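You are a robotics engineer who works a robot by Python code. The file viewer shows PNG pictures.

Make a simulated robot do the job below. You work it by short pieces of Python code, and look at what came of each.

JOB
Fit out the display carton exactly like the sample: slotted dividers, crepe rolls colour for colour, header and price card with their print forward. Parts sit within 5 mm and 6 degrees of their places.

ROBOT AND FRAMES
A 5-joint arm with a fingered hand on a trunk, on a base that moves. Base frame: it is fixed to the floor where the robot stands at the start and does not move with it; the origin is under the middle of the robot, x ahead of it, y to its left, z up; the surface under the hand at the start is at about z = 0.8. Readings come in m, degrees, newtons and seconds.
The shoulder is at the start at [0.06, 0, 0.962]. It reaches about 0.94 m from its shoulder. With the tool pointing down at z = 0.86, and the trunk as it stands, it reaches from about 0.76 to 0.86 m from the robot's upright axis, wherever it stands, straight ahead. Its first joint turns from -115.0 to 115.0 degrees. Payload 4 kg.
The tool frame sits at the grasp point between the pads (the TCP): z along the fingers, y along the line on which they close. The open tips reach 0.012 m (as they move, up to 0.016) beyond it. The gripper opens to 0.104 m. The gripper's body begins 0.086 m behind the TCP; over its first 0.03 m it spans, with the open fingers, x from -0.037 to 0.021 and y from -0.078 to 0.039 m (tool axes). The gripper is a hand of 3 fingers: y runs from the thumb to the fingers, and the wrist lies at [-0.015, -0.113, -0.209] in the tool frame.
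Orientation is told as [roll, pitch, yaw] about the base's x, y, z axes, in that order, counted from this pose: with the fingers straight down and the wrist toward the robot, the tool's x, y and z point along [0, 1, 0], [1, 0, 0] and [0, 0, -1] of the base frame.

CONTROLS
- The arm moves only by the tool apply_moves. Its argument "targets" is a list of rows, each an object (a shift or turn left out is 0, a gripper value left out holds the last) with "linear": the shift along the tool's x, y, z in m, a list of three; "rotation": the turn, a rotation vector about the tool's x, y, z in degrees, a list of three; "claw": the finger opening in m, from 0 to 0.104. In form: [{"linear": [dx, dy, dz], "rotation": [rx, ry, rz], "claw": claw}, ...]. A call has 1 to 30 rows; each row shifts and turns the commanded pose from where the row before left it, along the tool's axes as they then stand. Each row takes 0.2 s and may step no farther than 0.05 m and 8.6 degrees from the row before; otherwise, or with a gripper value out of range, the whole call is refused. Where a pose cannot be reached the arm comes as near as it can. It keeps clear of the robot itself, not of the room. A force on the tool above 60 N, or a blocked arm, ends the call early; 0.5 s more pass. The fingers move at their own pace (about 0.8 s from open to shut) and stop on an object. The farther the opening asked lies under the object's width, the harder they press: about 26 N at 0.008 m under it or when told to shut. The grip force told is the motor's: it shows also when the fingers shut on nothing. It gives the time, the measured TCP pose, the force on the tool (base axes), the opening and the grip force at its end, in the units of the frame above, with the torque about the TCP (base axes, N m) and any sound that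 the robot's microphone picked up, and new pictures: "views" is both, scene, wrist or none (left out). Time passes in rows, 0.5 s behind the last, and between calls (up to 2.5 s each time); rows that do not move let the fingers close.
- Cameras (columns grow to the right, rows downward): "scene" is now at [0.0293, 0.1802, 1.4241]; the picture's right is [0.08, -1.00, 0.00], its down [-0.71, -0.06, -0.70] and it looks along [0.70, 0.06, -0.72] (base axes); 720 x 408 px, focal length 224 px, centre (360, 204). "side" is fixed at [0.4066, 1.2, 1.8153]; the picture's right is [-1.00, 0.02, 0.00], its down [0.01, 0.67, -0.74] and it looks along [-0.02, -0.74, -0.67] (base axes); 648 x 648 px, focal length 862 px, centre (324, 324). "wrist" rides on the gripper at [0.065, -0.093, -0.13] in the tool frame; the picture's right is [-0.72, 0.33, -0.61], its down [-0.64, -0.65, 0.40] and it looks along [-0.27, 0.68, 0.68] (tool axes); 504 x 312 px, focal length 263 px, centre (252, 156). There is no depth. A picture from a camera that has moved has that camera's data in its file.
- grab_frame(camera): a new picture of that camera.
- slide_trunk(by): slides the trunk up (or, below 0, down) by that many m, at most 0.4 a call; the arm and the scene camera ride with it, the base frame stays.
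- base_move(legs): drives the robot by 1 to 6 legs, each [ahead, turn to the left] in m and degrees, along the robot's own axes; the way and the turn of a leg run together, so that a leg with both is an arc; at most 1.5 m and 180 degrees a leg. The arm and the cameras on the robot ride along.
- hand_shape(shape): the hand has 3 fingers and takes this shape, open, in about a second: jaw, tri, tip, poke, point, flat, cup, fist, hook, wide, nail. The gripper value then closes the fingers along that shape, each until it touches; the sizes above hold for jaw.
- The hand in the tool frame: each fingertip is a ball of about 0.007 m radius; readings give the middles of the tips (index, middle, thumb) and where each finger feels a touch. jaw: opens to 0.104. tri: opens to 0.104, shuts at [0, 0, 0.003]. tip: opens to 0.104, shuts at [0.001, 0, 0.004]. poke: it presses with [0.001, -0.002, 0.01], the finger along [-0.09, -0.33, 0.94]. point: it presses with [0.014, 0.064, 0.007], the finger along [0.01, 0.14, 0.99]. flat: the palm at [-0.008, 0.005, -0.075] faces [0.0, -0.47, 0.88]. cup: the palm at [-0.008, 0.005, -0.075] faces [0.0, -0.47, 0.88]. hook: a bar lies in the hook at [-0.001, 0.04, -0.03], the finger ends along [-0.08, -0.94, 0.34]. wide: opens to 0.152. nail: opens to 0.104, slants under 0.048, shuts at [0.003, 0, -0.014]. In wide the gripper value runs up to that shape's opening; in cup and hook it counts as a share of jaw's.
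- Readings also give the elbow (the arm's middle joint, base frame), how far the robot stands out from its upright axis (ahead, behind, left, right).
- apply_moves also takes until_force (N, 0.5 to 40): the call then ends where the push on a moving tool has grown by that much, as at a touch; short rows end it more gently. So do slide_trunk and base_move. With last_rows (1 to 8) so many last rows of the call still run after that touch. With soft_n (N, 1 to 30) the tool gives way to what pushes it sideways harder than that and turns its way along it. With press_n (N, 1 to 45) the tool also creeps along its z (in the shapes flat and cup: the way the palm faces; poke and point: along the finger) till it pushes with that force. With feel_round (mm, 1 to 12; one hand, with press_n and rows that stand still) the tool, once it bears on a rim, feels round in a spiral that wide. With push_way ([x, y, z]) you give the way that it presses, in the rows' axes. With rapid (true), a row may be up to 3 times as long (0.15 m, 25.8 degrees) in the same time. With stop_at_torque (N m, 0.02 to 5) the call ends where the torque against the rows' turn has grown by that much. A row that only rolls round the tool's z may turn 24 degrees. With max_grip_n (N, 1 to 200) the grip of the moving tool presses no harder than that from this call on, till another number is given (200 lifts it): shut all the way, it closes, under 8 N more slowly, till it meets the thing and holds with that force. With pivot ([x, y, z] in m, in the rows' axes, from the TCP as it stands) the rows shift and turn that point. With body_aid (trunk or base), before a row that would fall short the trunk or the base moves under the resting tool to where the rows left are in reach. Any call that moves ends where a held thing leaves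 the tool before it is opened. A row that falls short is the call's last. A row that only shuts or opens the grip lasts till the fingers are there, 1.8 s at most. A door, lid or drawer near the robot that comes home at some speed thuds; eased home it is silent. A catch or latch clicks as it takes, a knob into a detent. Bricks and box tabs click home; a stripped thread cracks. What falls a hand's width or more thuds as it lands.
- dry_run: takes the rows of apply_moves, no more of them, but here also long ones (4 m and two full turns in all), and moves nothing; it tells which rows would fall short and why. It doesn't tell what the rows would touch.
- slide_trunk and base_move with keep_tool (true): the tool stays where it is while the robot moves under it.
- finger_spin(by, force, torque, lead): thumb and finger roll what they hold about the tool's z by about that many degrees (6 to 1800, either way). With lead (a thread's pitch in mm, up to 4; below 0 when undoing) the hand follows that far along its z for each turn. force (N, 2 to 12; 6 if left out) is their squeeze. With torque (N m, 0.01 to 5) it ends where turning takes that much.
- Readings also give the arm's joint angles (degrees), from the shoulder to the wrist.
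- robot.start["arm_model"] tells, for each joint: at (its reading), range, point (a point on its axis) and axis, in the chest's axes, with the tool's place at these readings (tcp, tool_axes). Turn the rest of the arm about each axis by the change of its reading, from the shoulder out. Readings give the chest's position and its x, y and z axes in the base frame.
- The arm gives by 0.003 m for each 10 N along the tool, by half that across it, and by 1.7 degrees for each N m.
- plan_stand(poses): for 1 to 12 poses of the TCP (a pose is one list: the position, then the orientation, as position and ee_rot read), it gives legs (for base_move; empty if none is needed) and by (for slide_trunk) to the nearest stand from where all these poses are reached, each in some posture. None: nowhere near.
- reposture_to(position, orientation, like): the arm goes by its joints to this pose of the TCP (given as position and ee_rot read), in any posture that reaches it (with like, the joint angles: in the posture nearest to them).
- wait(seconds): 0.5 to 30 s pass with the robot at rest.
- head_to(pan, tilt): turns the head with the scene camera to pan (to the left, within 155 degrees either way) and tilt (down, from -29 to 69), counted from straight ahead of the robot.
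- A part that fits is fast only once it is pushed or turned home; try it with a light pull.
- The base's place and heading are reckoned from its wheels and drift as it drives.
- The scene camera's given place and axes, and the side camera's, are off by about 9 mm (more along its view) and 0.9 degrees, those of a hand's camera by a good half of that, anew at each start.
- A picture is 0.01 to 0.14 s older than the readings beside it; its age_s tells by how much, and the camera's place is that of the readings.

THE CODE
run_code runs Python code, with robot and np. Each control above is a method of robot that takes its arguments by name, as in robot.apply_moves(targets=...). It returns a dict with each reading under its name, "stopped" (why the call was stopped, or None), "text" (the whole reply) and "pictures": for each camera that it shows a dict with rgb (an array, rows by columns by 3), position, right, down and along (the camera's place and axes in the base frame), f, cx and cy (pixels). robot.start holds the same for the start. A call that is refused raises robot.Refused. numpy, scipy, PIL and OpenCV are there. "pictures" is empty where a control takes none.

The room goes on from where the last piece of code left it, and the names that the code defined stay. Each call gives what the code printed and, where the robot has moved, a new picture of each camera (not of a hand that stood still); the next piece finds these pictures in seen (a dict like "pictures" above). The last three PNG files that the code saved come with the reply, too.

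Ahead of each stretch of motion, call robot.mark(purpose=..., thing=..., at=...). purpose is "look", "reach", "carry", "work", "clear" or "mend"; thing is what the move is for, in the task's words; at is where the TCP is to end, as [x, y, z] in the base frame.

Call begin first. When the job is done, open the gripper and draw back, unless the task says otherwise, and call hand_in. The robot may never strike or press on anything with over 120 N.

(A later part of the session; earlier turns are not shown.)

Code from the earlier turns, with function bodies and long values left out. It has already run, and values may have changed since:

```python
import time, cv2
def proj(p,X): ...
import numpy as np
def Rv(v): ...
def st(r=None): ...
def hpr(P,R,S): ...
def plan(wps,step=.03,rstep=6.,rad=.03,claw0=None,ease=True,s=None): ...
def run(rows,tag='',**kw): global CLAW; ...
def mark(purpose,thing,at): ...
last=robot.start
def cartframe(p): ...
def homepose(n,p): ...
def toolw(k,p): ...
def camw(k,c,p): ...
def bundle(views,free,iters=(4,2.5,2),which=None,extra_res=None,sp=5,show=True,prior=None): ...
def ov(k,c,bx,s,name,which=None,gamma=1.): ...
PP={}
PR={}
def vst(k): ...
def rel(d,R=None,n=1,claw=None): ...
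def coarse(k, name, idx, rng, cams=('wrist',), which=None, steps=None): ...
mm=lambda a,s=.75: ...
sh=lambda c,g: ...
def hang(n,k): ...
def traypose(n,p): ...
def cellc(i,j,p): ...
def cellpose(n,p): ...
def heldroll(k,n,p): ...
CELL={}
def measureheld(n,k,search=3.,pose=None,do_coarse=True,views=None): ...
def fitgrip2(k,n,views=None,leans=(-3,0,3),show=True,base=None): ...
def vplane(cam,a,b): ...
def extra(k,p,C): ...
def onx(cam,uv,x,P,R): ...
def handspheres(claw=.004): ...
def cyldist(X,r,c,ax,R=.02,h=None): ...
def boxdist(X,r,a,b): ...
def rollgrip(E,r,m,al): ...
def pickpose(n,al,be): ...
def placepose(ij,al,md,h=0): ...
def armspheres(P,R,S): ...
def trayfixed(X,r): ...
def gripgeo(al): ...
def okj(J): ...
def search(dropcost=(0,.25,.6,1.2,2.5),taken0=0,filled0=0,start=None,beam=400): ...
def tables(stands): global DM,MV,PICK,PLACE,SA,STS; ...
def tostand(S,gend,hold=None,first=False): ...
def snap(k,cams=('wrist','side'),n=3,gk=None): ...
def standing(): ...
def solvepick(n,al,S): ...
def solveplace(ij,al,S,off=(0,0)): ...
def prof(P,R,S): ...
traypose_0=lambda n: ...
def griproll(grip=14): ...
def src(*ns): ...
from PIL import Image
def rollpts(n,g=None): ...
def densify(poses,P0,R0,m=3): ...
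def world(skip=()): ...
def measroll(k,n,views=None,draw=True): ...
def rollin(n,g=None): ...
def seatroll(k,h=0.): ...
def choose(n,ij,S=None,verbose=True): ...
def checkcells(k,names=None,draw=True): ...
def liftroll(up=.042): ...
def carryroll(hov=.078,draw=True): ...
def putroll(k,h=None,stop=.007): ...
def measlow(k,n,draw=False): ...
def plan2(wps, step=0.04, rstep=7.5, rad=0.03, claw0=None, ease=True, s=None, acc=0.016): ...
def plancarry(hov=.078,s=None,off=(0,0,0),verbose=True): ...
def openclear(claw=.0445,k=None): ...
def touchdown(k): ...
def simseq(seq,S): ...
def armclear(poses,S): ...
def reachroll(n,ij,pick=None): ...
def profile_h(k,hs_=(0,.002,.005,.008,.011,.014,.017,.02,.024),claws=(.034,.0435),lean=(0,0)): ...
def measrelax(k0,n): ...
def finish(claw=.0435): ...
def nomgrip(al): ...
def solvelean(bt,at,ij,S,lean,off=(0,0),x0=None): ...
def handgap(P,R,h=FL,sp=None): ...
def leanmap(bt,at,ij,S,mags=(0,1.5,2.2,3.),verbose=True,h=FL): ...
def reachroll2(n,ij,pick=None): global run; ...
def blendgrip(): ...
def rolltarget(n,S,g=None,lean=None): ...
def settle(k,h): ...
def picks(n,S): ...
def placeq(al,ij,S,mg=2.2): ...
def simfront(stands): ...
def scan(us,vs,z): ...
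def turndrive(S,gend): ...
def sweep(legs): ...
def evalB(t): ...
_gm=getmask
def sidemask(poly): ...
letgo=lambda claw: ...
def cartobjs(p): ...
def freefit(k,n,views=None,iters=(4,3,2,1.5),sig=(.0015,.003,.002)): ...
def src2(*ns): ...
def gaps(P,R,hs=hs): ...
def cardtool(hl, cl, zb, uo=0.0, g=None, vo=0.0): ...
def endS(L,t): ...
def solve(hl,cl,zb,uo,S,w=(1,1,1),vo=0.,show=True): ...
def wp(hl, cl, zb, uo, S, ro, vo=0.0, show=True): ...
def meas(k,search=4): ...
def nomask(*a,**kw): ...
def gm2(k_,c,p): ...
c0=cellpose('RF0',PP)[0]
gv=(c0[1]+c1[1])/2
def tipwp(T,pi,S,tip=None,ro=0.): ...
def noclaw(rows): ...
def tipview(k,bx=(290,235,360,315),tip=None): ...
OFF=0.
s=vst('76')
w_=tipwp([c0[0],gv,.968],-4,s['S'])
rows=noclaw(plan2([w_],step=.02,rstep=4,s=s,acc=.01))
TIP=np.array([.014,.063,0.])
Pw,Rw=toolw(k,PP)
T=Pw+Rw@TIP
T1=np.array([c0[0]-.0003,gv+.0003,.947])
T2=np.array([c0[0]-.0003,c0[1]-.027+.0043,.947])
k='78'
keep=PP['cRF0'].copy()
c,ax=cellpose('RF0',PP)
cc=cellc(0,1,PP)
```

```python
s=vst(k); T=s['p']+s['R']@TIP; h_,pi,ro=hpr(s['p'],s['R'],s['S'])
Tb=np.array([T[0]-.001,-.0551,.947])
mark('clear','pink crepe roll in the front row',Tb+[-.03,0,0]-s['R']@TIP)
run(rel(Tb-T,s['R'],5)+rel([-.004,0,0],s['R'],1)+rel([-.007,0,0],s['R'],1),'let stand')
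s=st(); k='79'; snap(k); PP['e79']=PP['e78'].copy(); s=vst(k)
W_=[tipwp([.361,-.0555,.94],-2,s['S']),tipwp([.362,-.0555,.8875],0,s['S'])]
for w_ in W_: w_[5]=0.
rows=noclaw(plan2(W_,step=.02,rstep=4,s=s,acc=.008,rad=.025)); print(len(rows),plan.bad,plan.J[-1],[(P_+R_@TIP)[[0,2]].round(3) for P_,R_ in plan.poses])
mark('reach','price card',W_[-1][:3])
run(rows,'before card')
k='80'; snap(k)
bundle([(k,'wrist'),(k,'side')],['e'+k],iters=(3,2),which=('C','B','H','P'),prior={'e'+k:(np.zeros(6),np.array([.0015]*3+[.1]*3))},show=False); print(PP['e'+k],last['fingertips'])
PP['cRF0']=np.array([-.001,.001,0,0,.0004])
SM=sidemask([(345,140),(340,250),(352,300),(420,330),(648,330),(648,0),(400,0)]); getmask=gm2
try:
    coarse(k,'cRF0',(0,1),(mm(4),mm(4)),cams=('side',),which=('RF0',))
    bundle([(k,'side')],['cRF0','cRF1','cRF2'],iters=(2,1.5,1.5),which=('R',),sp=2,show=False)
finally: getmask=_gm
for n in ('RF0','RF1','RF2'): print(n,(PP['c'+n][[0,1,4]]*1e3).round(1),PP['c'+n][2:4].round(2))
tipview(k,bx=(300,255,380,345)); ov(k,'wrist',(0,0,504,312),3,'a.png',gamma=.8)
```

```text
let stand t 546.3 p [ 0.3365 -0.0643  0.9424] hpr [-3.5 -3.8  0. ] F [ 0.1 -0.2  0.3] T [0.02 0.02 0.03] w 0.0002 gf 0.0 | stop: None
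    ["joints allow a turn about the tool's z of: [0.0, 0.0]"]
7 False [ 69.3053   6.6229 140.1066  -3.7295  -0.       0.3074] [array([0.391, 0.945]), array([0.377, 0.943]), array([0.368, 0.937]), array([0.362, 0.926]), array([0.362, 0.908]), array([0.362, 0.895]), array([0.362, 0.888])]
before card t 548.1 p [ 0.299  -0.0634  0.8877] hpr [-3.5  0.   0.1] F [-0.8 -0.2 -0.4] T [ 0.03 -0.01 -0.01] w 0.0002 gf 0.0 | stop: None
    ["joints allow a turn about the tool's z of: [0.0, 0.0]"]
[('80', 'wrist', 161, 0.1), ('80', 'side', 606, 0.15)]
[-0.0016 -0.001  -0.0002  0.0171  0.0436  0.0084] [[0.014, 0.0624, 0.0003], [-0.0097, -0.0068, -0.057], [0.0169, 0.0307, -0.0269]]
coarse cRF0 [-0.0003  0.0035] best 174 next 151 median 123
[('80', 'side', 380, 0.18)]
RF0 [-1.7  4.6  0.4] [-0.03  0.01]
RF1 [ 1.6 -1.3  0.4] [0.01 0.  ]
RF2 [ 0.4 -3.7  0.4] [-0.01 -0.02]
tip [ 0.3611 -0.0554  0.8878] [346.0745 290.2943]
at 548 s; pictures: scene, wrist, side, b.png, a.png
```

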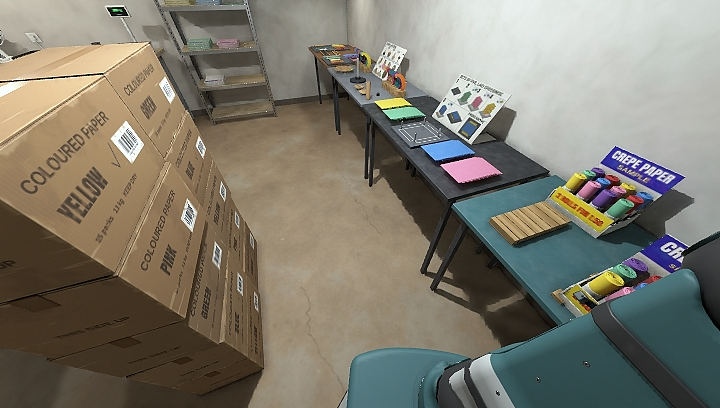

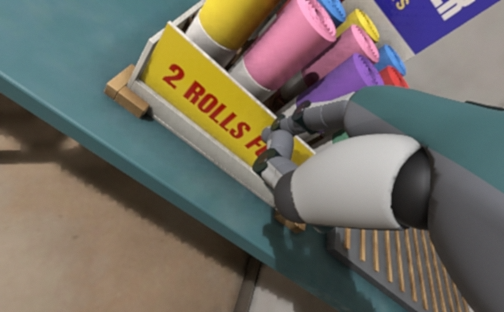

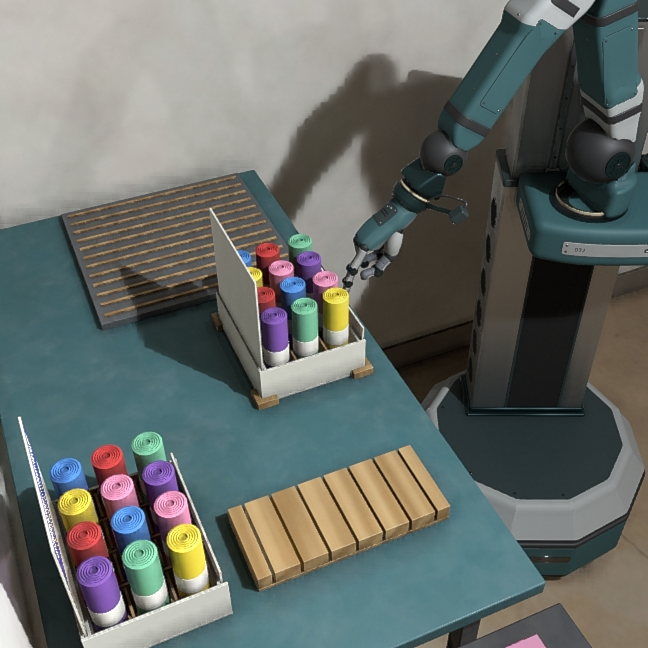

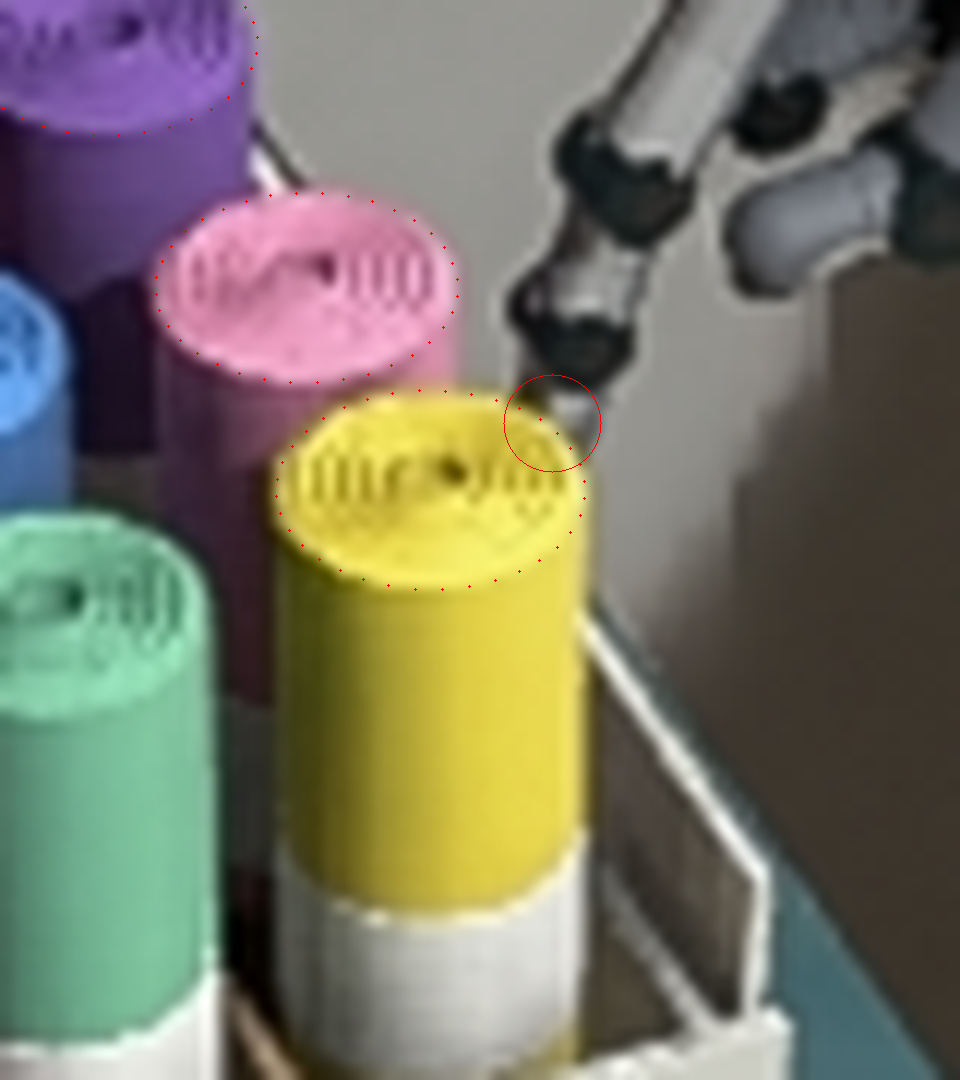

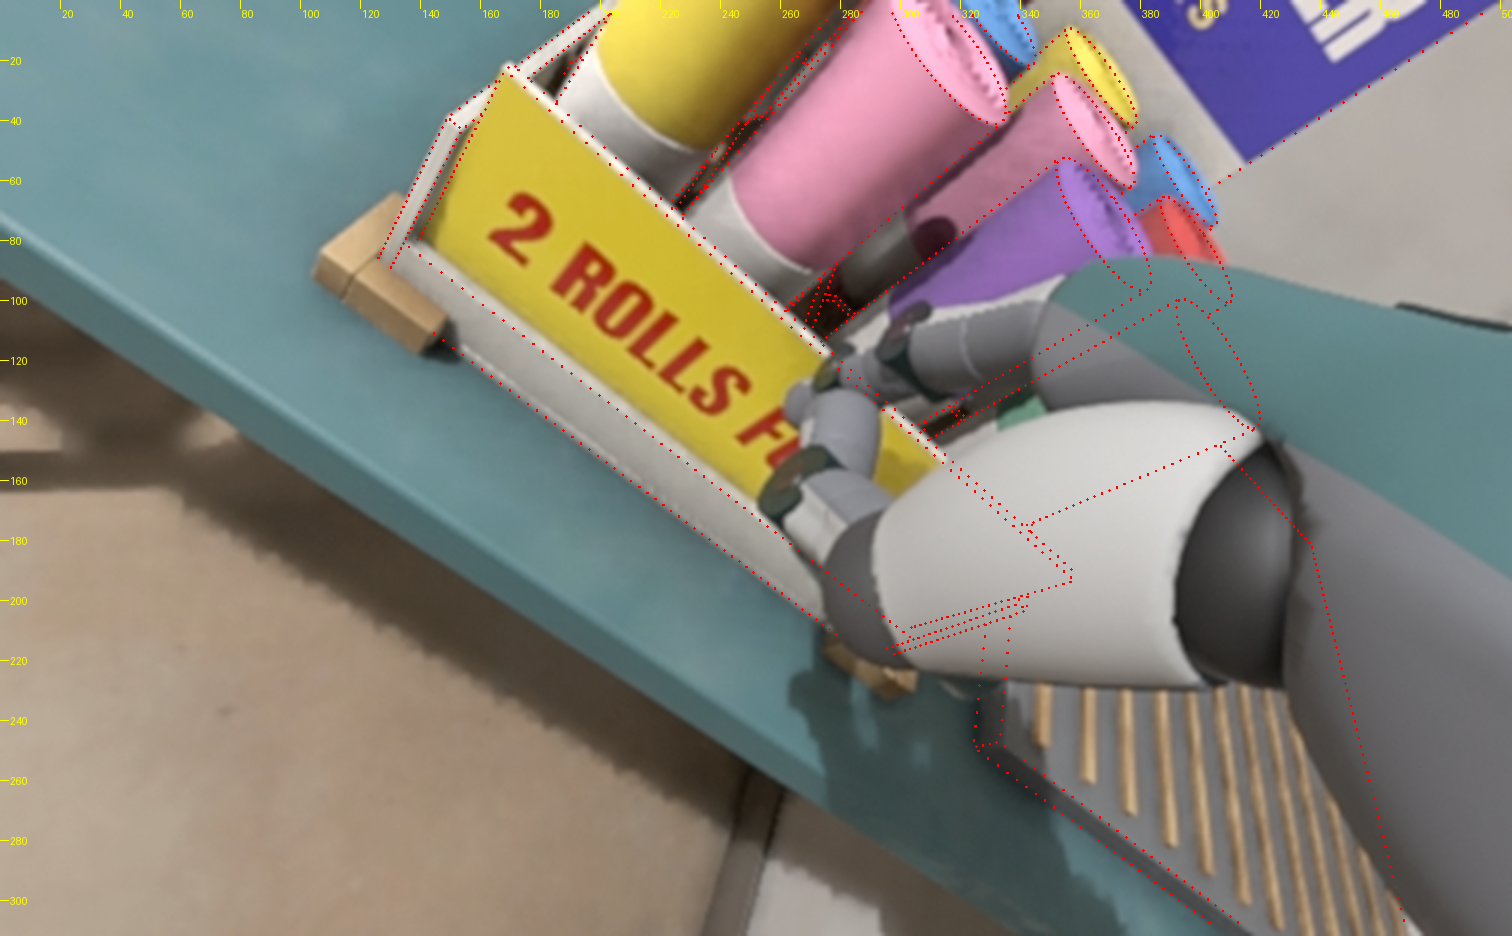

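```python
print('pitch',PP['pitch'])
for n in ('S1','S2','S3','L1','L2'): print(n,homepose(n,PP)[1],PP['h'+n])
PP['cRF0']=np.array([-.0017,.0045,0,0,.0004])
ims=[]
for kk in ('77','78','80','69'):
    c_=camw(kk,'wrist',PP); X=np.array([.40,-.003,.865]); uv=proj(c_,X); x0,y0=int(uv[0])-35,int(uv[1])-45
    im=np.array(Image.fromarray(c_['rgb'].astype(np.uint8)).crop((x0,y0,x0+70,y0+70)).resize((700,700),Image.LANCZOS)); im=(255*(im/255.)**.6).astype(np.uint8)
    for u in np.arange(.39,.46,.005):
        for dv in (-.0016,.0016):
            Rk,tk=cartframe(PP); x=proj(c_,np.array([u,tk[1]+PP['pitch']+dv-(u-tk[0])*.0038,.8652])); cv2.circle(im,(int((x[0]-x0)*10),int((x[1]-y0)*10)),1,(255,0,0),-1)
    ims.append(im)
Image.fromarray(np.vstack([np.hstack(ims[:2]),np.hstack(ims[2:])])).save('a.png')
```

```text
pitch 0.053023401354281116
S1 [ 0.4662 -0.1093  0.8042] [-0.0003  0.0004  0.0002 -0.2778  0.6246  1.136 ]
S2 [ 0.4666 -0.0032  0.8042] [ 0.0003  0.0004  0.0007 -0.4648  0.1408  0.8657]
S3 [ 0.4664 -0.0563  0.8042] [ 0.0001  0.0001  0.0006 -0.2249  0.0286  0.847 ]
L1 [ 0.4929 -0.0564  0.8042] [ 0.0001  0.0011  0.0011 -0.0209  0.2842  0.0556]
L2 [ 0.4399 -0.0562  0.8042] [ 0.     -0.0001  0.0007 -0.0089  0.0813  0.0581]
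at 548 s; pictures: a.png
```

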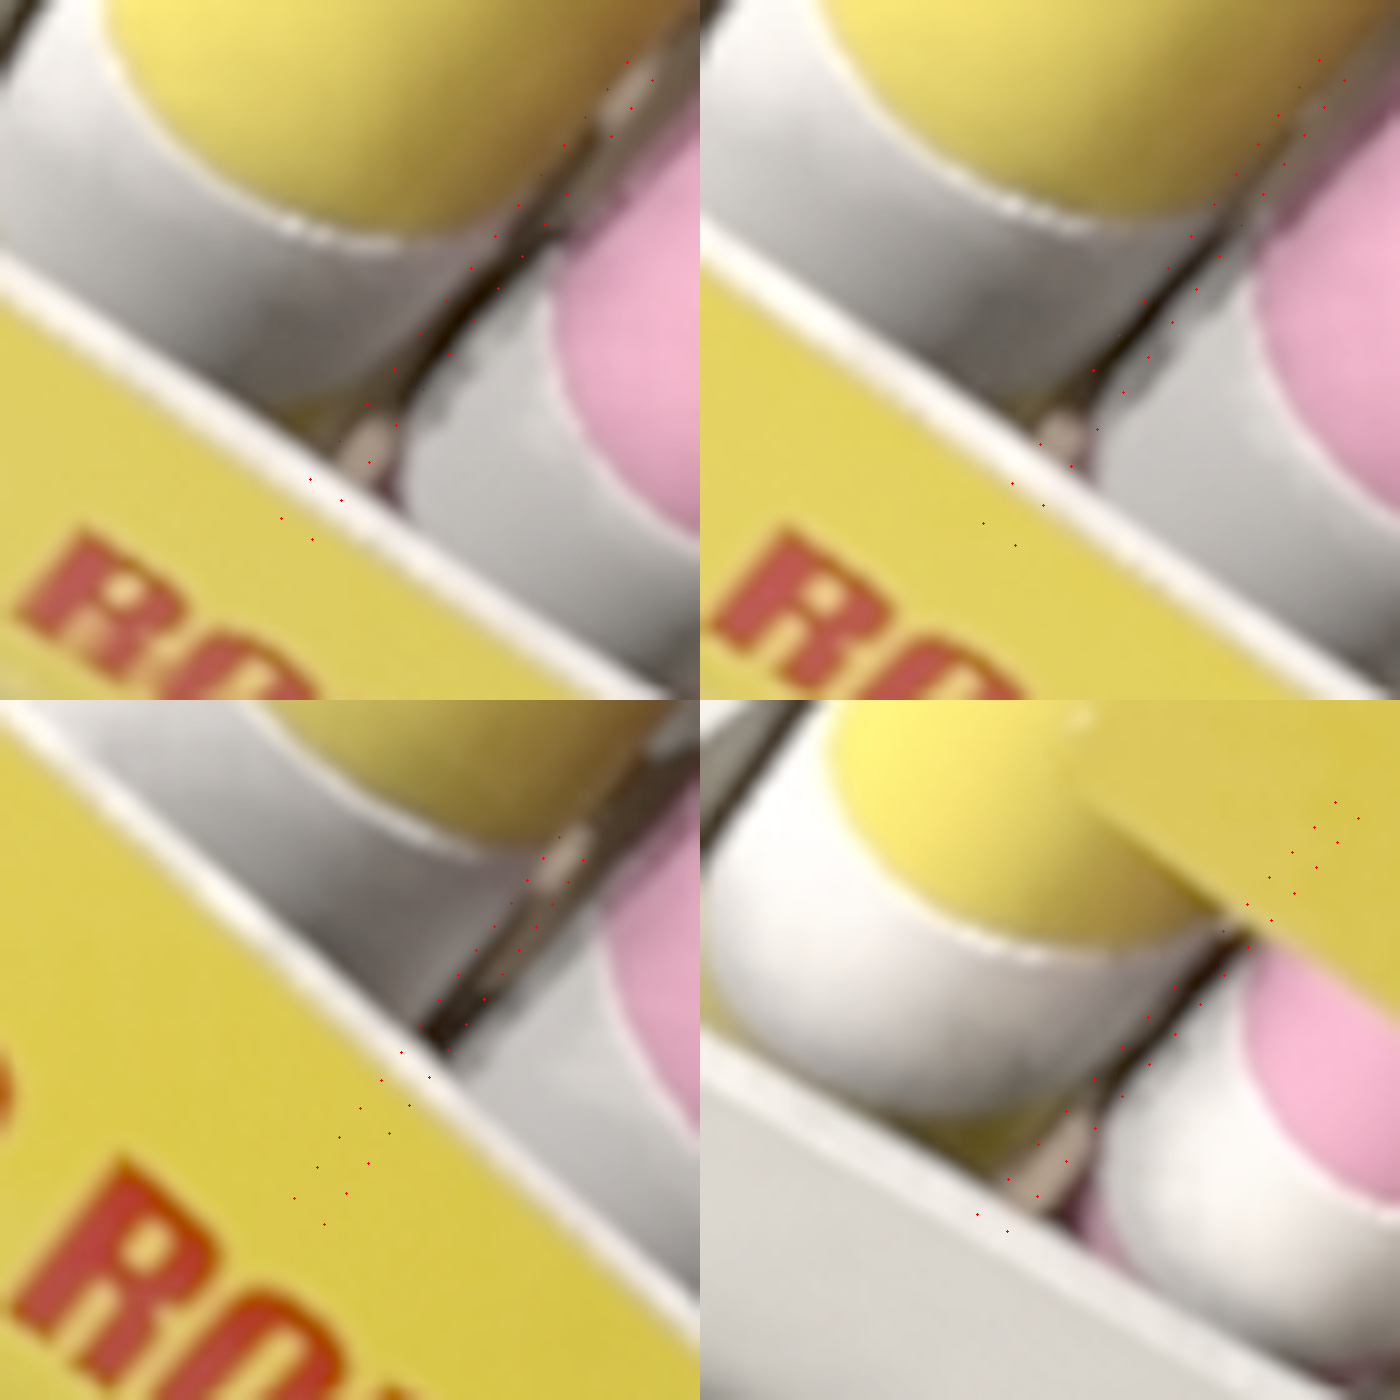

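```python
s=vst(k); T=s['p']+s['R']@TIP; print(T)
Tc=np.array([.3743,T[1],.8875])
mark('work','price card',Tc-s['R']@TIP)
d=Tc-T
run(rel(d*.45,s['R'],1)+rel(d*.55,s['R'],4),'card upright',until_force=2)
k='81'; snap(k)
bundle([(k,'wrist'),(k,'side')],['e'+k],iters=(3,2),which=('C','B','H','R'),prior={'e'+k:(np.zeros(6),np.array([.0015]*3+[.1]*3))},show=False); print(PP['e'+k])
PP['hP']=np.array([.0006,-.0002,.0009,0,-.5,0.])
SM=sidemask([(325,140),(325,250),(345,300),(420,300),(648,330),(648,0),(400,0)]); getmask=gm2
try:
    coarse(k,'hP',(4,),(np.arange(-3.5,1.51,.25),),cams=('wrist','side'),which='P')
    bundle([(k,'side'),(k,'wrist')],['hP'],iters=(2,1.5,1.5),which='P',sp=2)
finally: getmask=_gm
P_,R_=toolw(k,PP); print('tip',P_+R_@TIP)
ov(k,'wrist',(100,0,340,220),5,'a.png',gamma=.8,which='P'); ov(k,'side',(310,250,390,360),10,'b.png',which='P')
```

```text
[ 0.3611 -0.0554  0.8878]
card upright t 549.5 p [ 0.3107 -0.0638  0.8869] hpr [-3.5  0.   0.2] F [ 0.4 -0.2  1. ] T [0.03 0.01 0.03] w 0.0002 gf 0.1 | stop: None
    ["joints allow a turn about the tool's z of: [0.0, 0.0]"]
[('81', 'wrist', 240, 0.19), ('81', 'side', 842, 0.15)]
[ 0.0001 -0.0007  0.0003 -0.0339 -0.0206 -0.0164]
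coarse hP [0.25] best 554 next 482 median 455
hP [ 0.0002  0.0002  0.0009 -0.0319  0.0538 -0.1162] +- [0.0013 0.0004 0.0004 0.2974 0.876  0.3874]
[('81', 'side', 29, 0.05), ('81', 'wrist', 67, 0.11)]
tip [ 0.3747 -0.0551  0.8867]
at 550 s; pictures: scene, wrist, side, a.png, b.png
```

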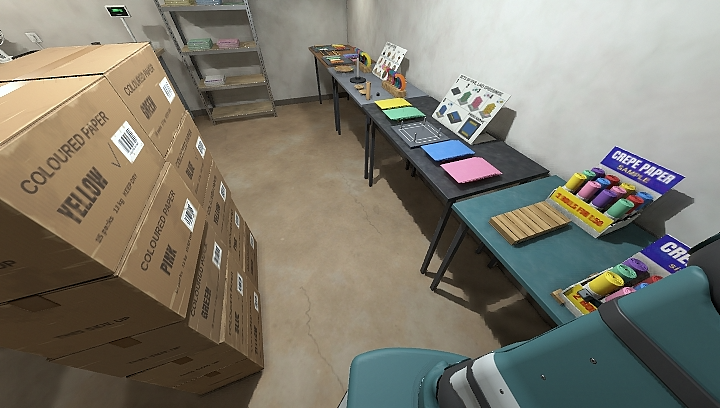

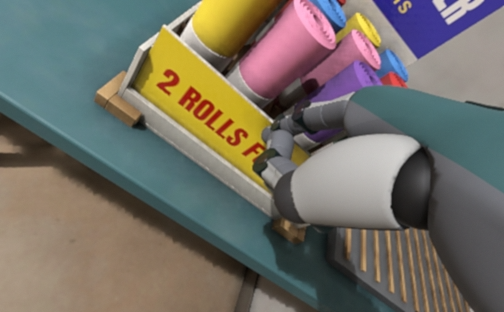

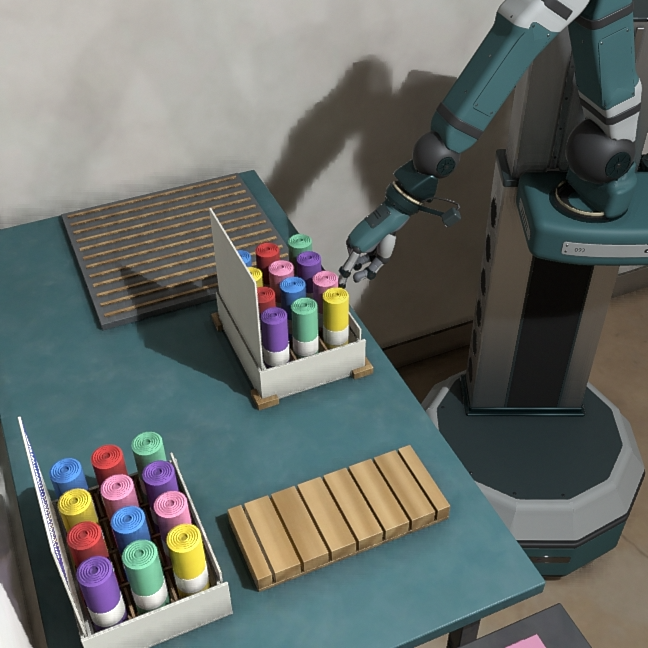

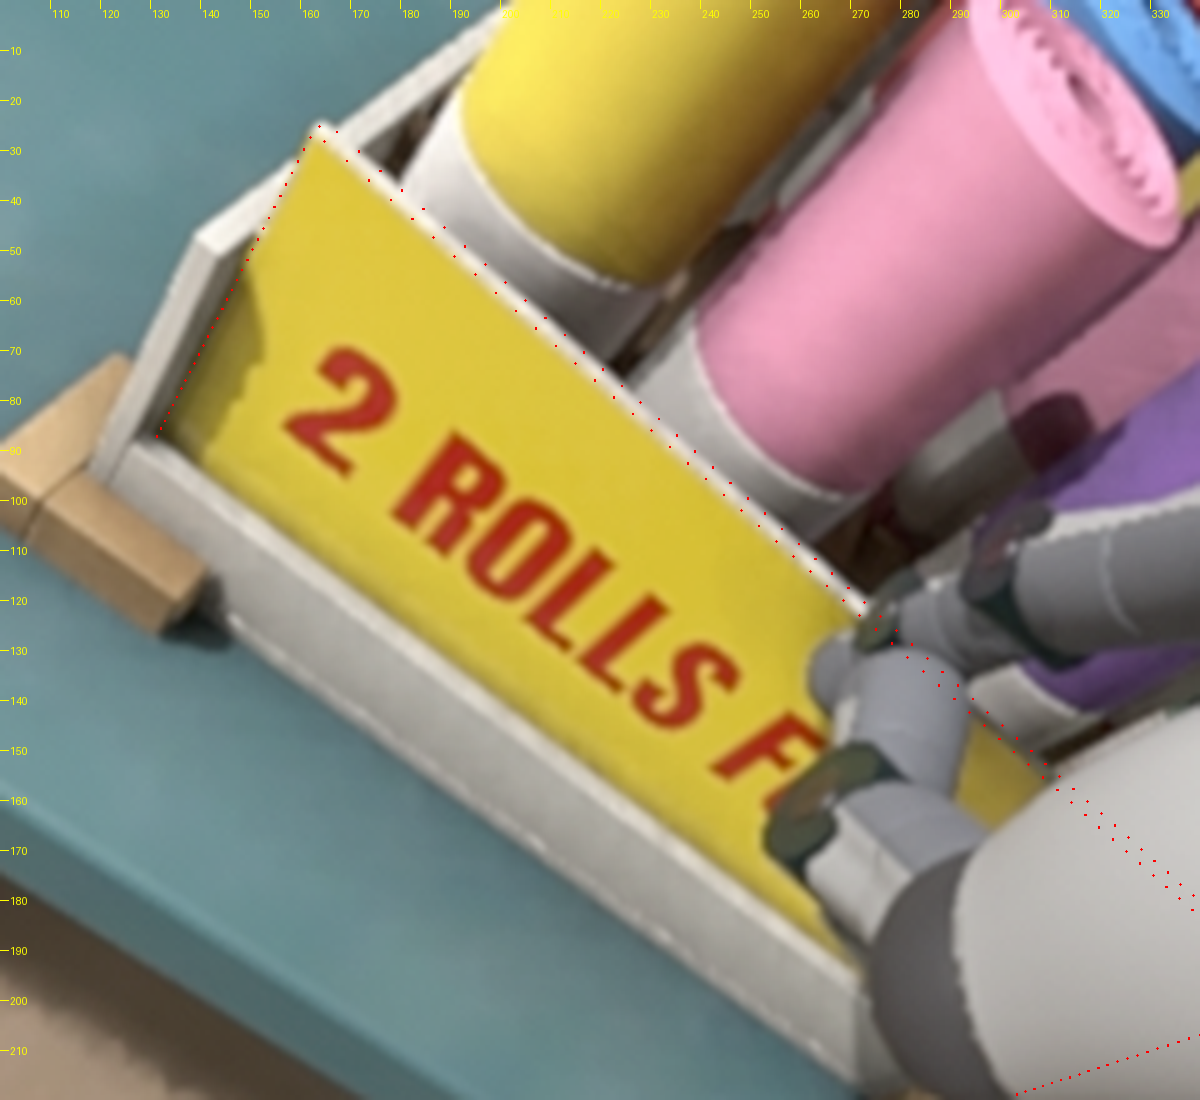

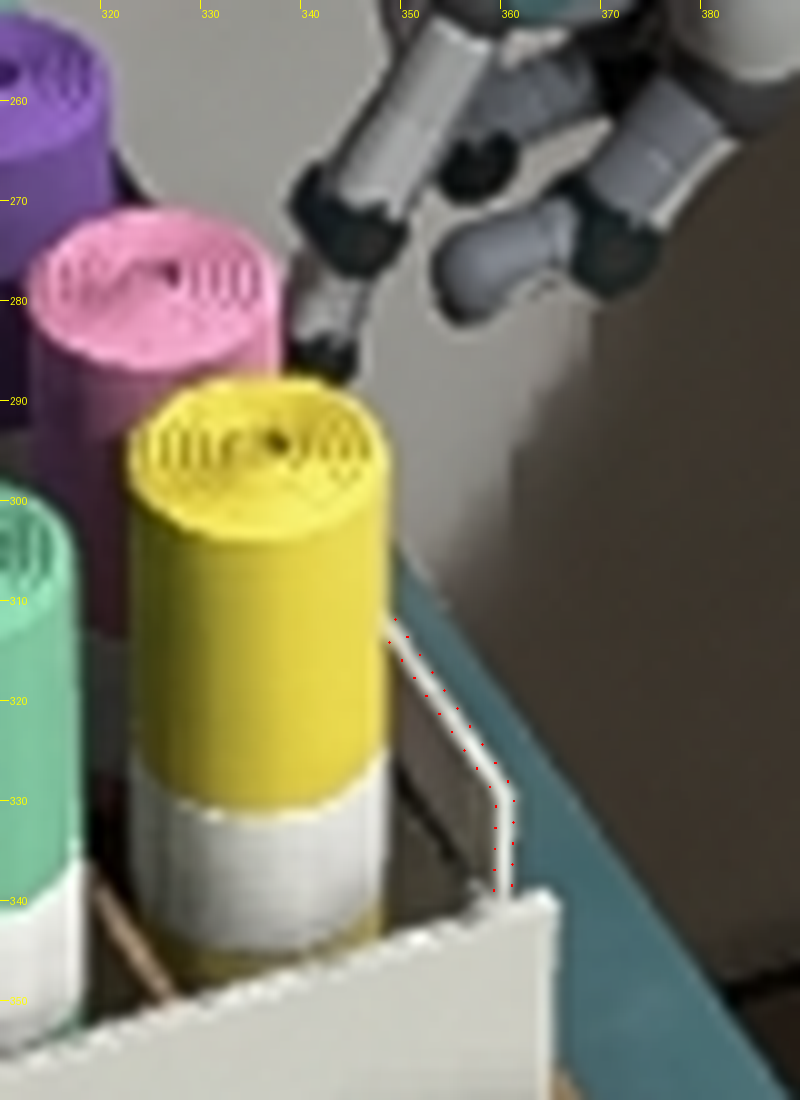

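```python
s=vst(k); c0=cellpose('RF0',PP)[0]
W_=[tipwp([.369,-.055,.891],0,s['S']),tipwp([.372,-.0547,.935],-2,s['S']),tipwp([c0[0]-.0003,-.0543,.942],-3.5,s['S'])]
for w_ in W_: w_[5]=0.
rows=noclaw(plan2(W_,step=.016,rstep=4,s=s,acc=.007,rad=.02)); print(len(rows),plan.bad,[(P_+R_@TIP).round(4) for P_,R_ in plan.poses])
mark('reach','pink crepe roll in the front row',W_[-1][:3])
run(rows,'into gap')
k='82'; snap(k)
bundle([(k,'wrist'),(k,'side')],['e'+k],iters=(3,2),which=('C','B','H','P'),prior={'e'+k:(np.zeros(6),np.array([.0015]*3+[.1]*3))},show=False)
Pw,Rw=toolw(k,PP); T=Pw+Rw@TIP; print('tip',T)
T2=np.array([c0[0]-.0006,c0[1]-.027+.009,.9475])
mark('work','pink crepe roll in the front row',T2-Rw@TIP)
run(rel(T2-T,Rw,7),'ease roll',until_force=3)
k='83'; snap(k)
bundle([(k,'wrist'),(k,'side')],['e'+k],iters=(3,2),which=('C','B','H','P'),prior={'e'+k:(np.zeros(6),np.array([.0015]*3+[.1]*3))},show=False); print(PP['e'+k],last['fingertips'])
tipview(k,bx=(295,245,365,325)); ov(k,'wrist',(100,40,320,220),6,'a.png',gamma=.8)
```

```text
8 False [array([ 0.371, -0.055,  0.89 ]), array([ 0.37  , -0.055 ,  0.8981]), array([ 0.3704, -0.0549,  0.9121]), array([ 0.3734, -0.0547,  0.9256]), array([ 0.3806, -0.0546,  0.9342]), array([ 0.3928, -0.0545,  0.9387]), array([ 0.405 , -0.0544,  0.9409]), array([ 0.4115, -0.0543,  0.942 ])]
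into gap t 551.6 p [ 0.3488 -0.064   0.9398] hpr [-3.2 -3.2  0.3] F [ 0.3 -0.1 -0.6] T [-0.02 -0.   -0.01] w 0.0002 gf 0.1 | stop: None
    ["joints allow a turn about the tool's z of: [0.0, 0.0]"]
[('82', 'wrist', 283, 0.13), ('82', 'side', 603, 0.15)]
tip [ 0.4115 -0.054   0.9429]
ease roll t 553.4 p [ 0.3493 -0.0552  0.9435] hpr [-2.3 -3.2  1. ] F [-0.4 -0.8 -0.5] T [-0.01 -0.03 -0.04] w 0.0002 gf 0.0 | stop: None
    ["joints allow a turn about the tool's z of: [0.0, 0.0]"]
[('83', 'wrist', 285, 0.14), ('83', 'side', 603, 0.15)]
[-0.0017 -0.0006  0.0007 -0.035  -0.2164 -0.018 ] [[0.014, 0.0624, 0.0003], [-0.0097, -0.0068, -0.057], [0.0169, 0.0307, -0.0269]]
tip [ 0.4107 -0.0448  0.948 ] [321.2402 273.4606]
at 553 s; pictures: scene, wrist, side, b.png, a.png
```

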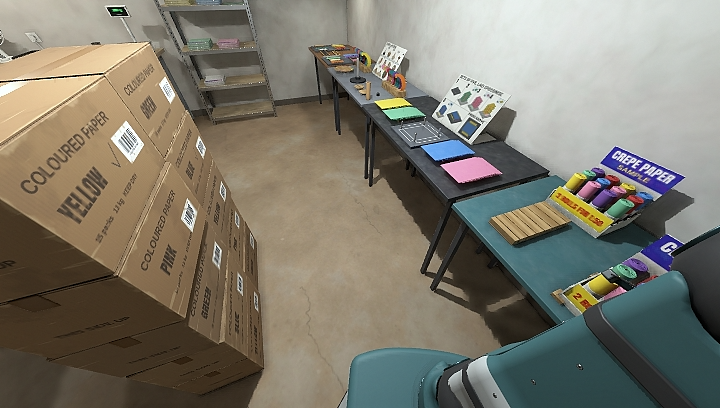

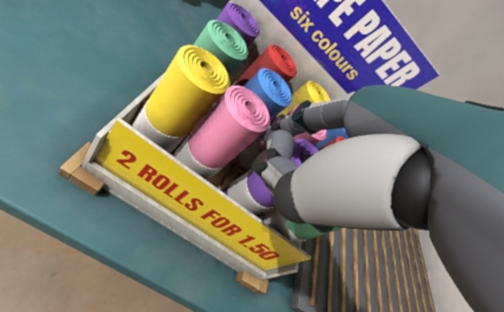

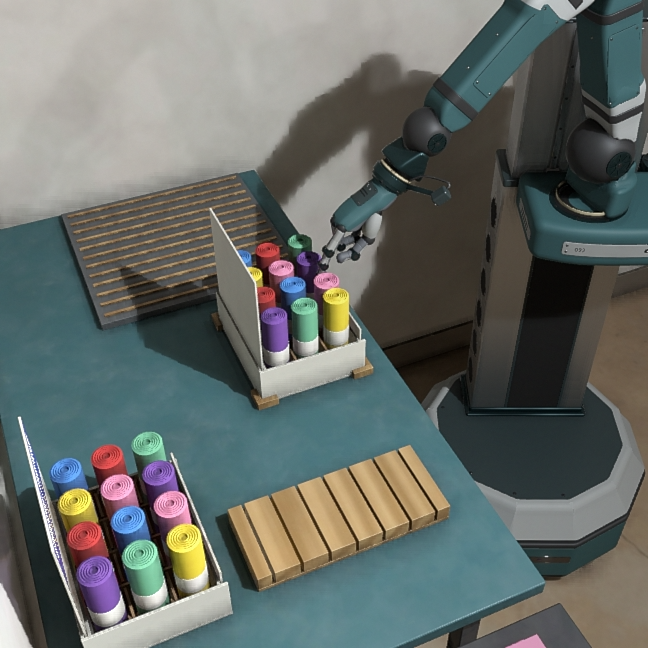

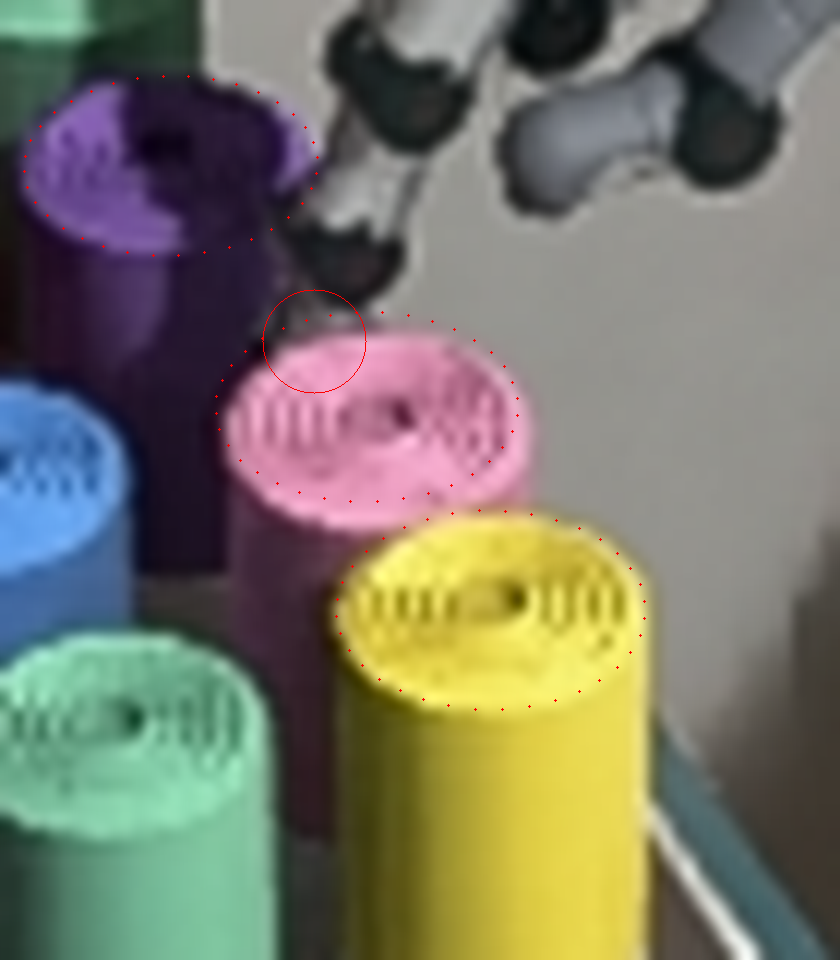

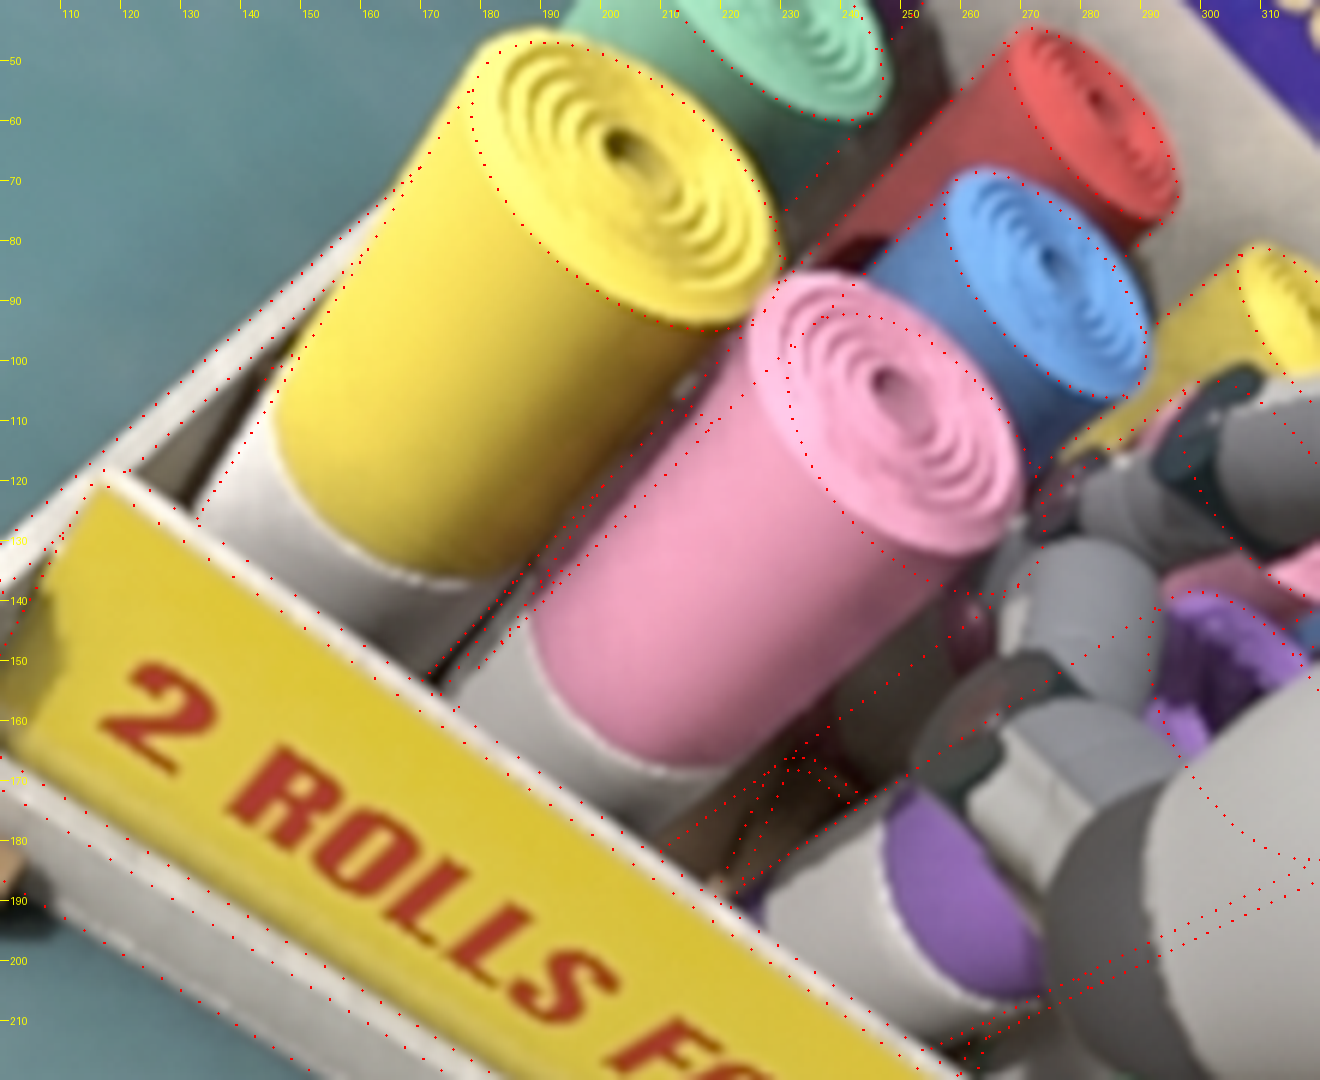

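```python
from scipy.ndimage import map_coordinates, gaussian_filter
from scipy.optimize import least_squares
def circpts(cc,x,h,r,ang):
    # x: foot u,v (mm), lean toward u, v (deg); lowest rim point on the floor
    R=Rv(np.array([-x[3],x[2],0.])); lift=.02*np.sin(np.radians(np.hypot(x[2],x[3])))
    L=np.c_[r*np.cos(ang),r*np.sin(ang),np.full(len(ang),h)]
    return cc+[x[0]/1e3,x[1]/1e3,lift+.0004]+L@R.T
def edges(c_,X,w=2.5,chan=None):
    uv=proj(c_,X); t=np.gradient(uv,axis=0); t/=np.linalg.norm(t,axis=1)[:,None]; n=np.c_[-t[:,1],t[:,0]]
    ss=np.arange(-w-.5,w+.51,.1); Q=uv[:,None,:]+ss[None,:,None]*n[:,None,:]
    im=c_['rgb'].astype(float); V=np.stack([map_coordinates(gaussian_filter(im[...,j],.5),[Q[...,1]-.5,Q[...,0]-.5],order=3,mode='nearest') for j in range(3)],-1)
    if chan is not None: V=(V@np.array(chan,float))[...,None]
    G=np.linalg.norm(V[:,10:]-V[:,:-10],axis=-1); j=G.argmax(1); ok=(j>0)&(j<G.shape[1]-1)&(G.max(1)>6)
    return uv+ss[5:-5][j][:,None]*n,n,ok
def fitroll(k,n,x0,hb,rb=.0203,freeh=False,chan=(1,-1,0),draw=None):
    cc=cellc(*CELL[n],PP); cw=camw(k,'wrist',PP); cs=camw(k,'side',PP); x=np.r_[x0,hb*1e3]
    sets=[(cw,'b',np.radians(np.arange(115,236,3.))),(cw,'t',np.radians(np.r_[np.arange(-70,75,4.)])),(cs,'t',np.radians(np.arange(-200,20,6.)))]
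    pts=lambda x,ty,a:circpts(cc,x,x[4]/1e3 if ty=='b' else PP['hr'],rb if ty=='b' else .02,a)
    for w in (3,2,1.5):
        obs=[edges(c_,pts(x,ty,a),w,chan if ty=='b' else None) for c_,ty,a in sets]
        def f(y):
            r=[((proj(c_,pts(y,ty,a))-o[0])*o[1]).sum(1)[o[2]] for (c_,ty,a),o in zip(sets,obs)]
            return np.concatenate(r+[(y[2:4]-x0[2:4])*100 if freeh else [(y[4]-hb*1e3)*100]])
        sol=least_squares(f,x,loss='soft_l1',f_scale=.2); x=sol.x
    top=x[:2]+np.tan(np.radians(x[2:4]))*147
    print(k,n,'foot',x[:2].round(2),'lean',x[2:4].round(2),'top',top.round(2),'band h',x[4].round(2),'med res',np.median(np.abs(sol.fun)).round(2))
    if draw:
        im=np.array(Image.fromarray(cw['rgb'].astype(np.uint8)).crop((120,40,300,200)).resize((1260,1120),Image.LANCZOS))
        for (c_,ty,a),o in list(zip(sets,obs))[:2]:
            for p_ in proj(c_,pts(x,ty,a)): cv2.circle(im,(int((p_[0]-120)*7),int((p_[1]-40)*7)),2,(255,0,0),-1)
            for p_ in o[0][o[2]]: cv2.circle(im,(int((p_[0]-120)*7),int((p_[1]-40)*7)),1,(0,0,255),-1)
        Image.fromarray(im).save(draw)
    return x
for hb in (.092,):
    x82=fitroll('82','RF0',np.array([-1.7,4.5,0,0]),hb,freeh=True,draw='a.png')
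    x77=fitroll('77','RF0',np.array([-1.7,4.5,0,0]),hb,freeh=True)
```

```text
82 RF0 foot [-0.27  4.37] lean [-0.  0.] top [-0.27  4.37] band h 89.25 med res 0.2
77 RF0 foot [-0.81  4.47] lean [-0.  0.] top [-0.81  4.47] band h 89.86 med res 0.12
at 553 s; pictures: a.png
```

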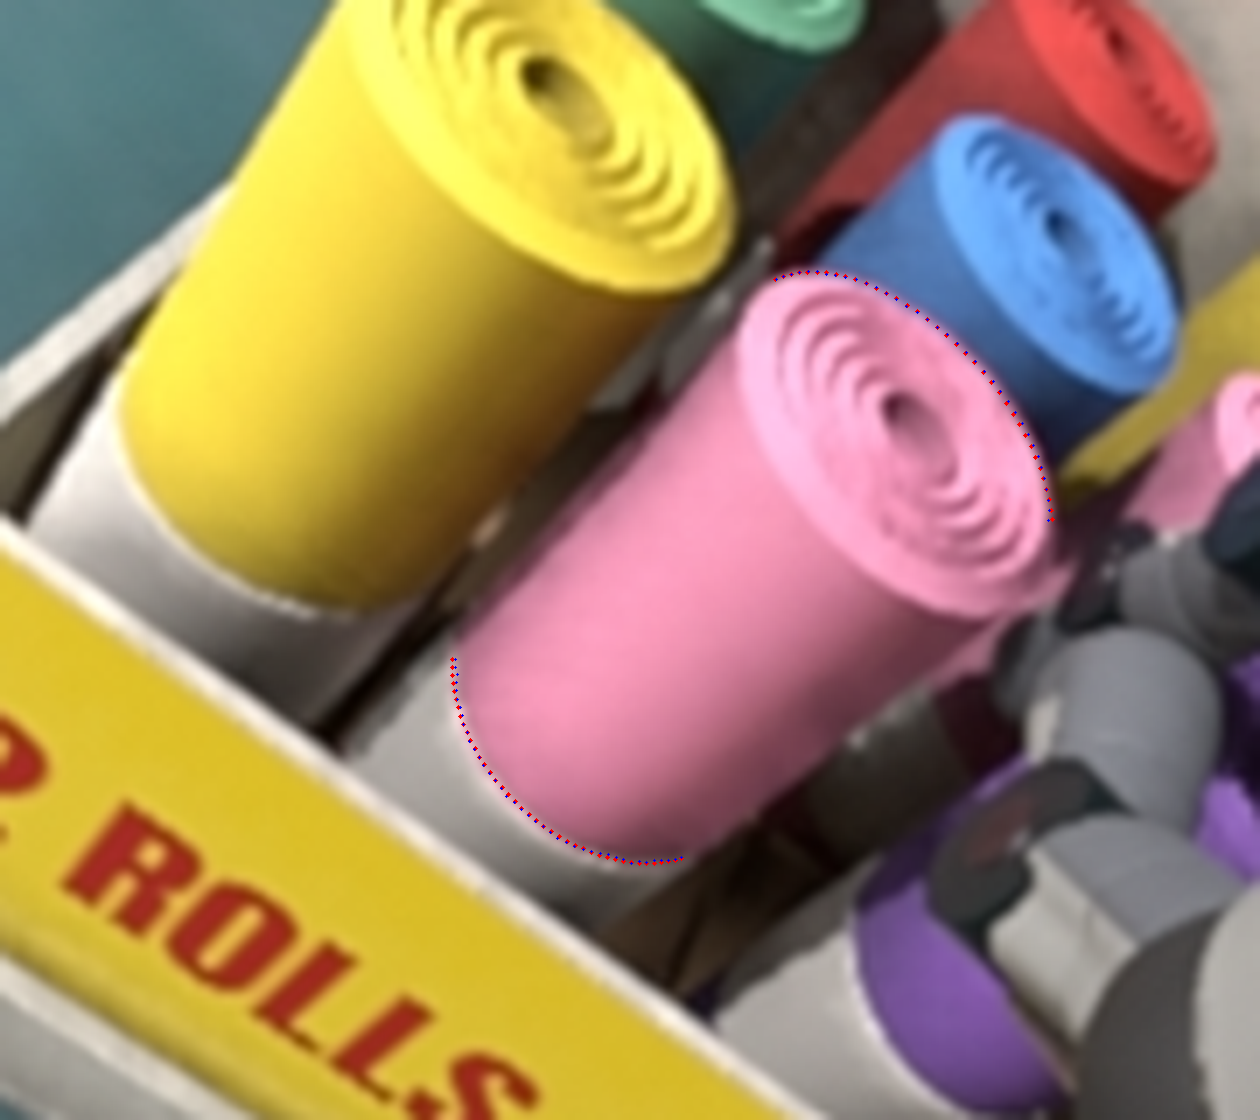

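```python
hb=.0895
fitroll('82','RF0',np.array([-.5,4.4,0,0]),hb)
fitroll('77','RF0',np.array([-.5,4.4,0,0]),hb)
fitroll('78','RF0',np.array([-.5,4.4,0,1.3]),hb)
x83=fitroll('83','RF0',np.array([-.5,3.4,0,2.8]),hb,draw='a.png')
x83=fitroll('83','RF0',x83[:4],hb,draw='a.png')
```

```text
82 RF0 foot [0.57 3.75] lean [-0.62  0.34] top [-1.03  4.63] band h 89.5 med res 0.2
77 RF0 foot [0.21 4.3 ] lean [-0.53  0.1 ] top [-1.15  4.55] band h 89.5 med res 0.1
78 RF0 foot [0.81 3.55] lean [-0.57  1.7 ] top [-0.64  7.92] band h 89.5 med res 0.2
83 RF0 foot [0.3  4.21] lean [-0.18  2.62] top [-0.18 10.94] band h 89.5 med res 0.2
83 RF0 foot [0.32 4.21] lean [-0.19  2.63] top [-0.18 10.95] band h 89.5 med res 0.2
at 553 s; pictures: a.png
```

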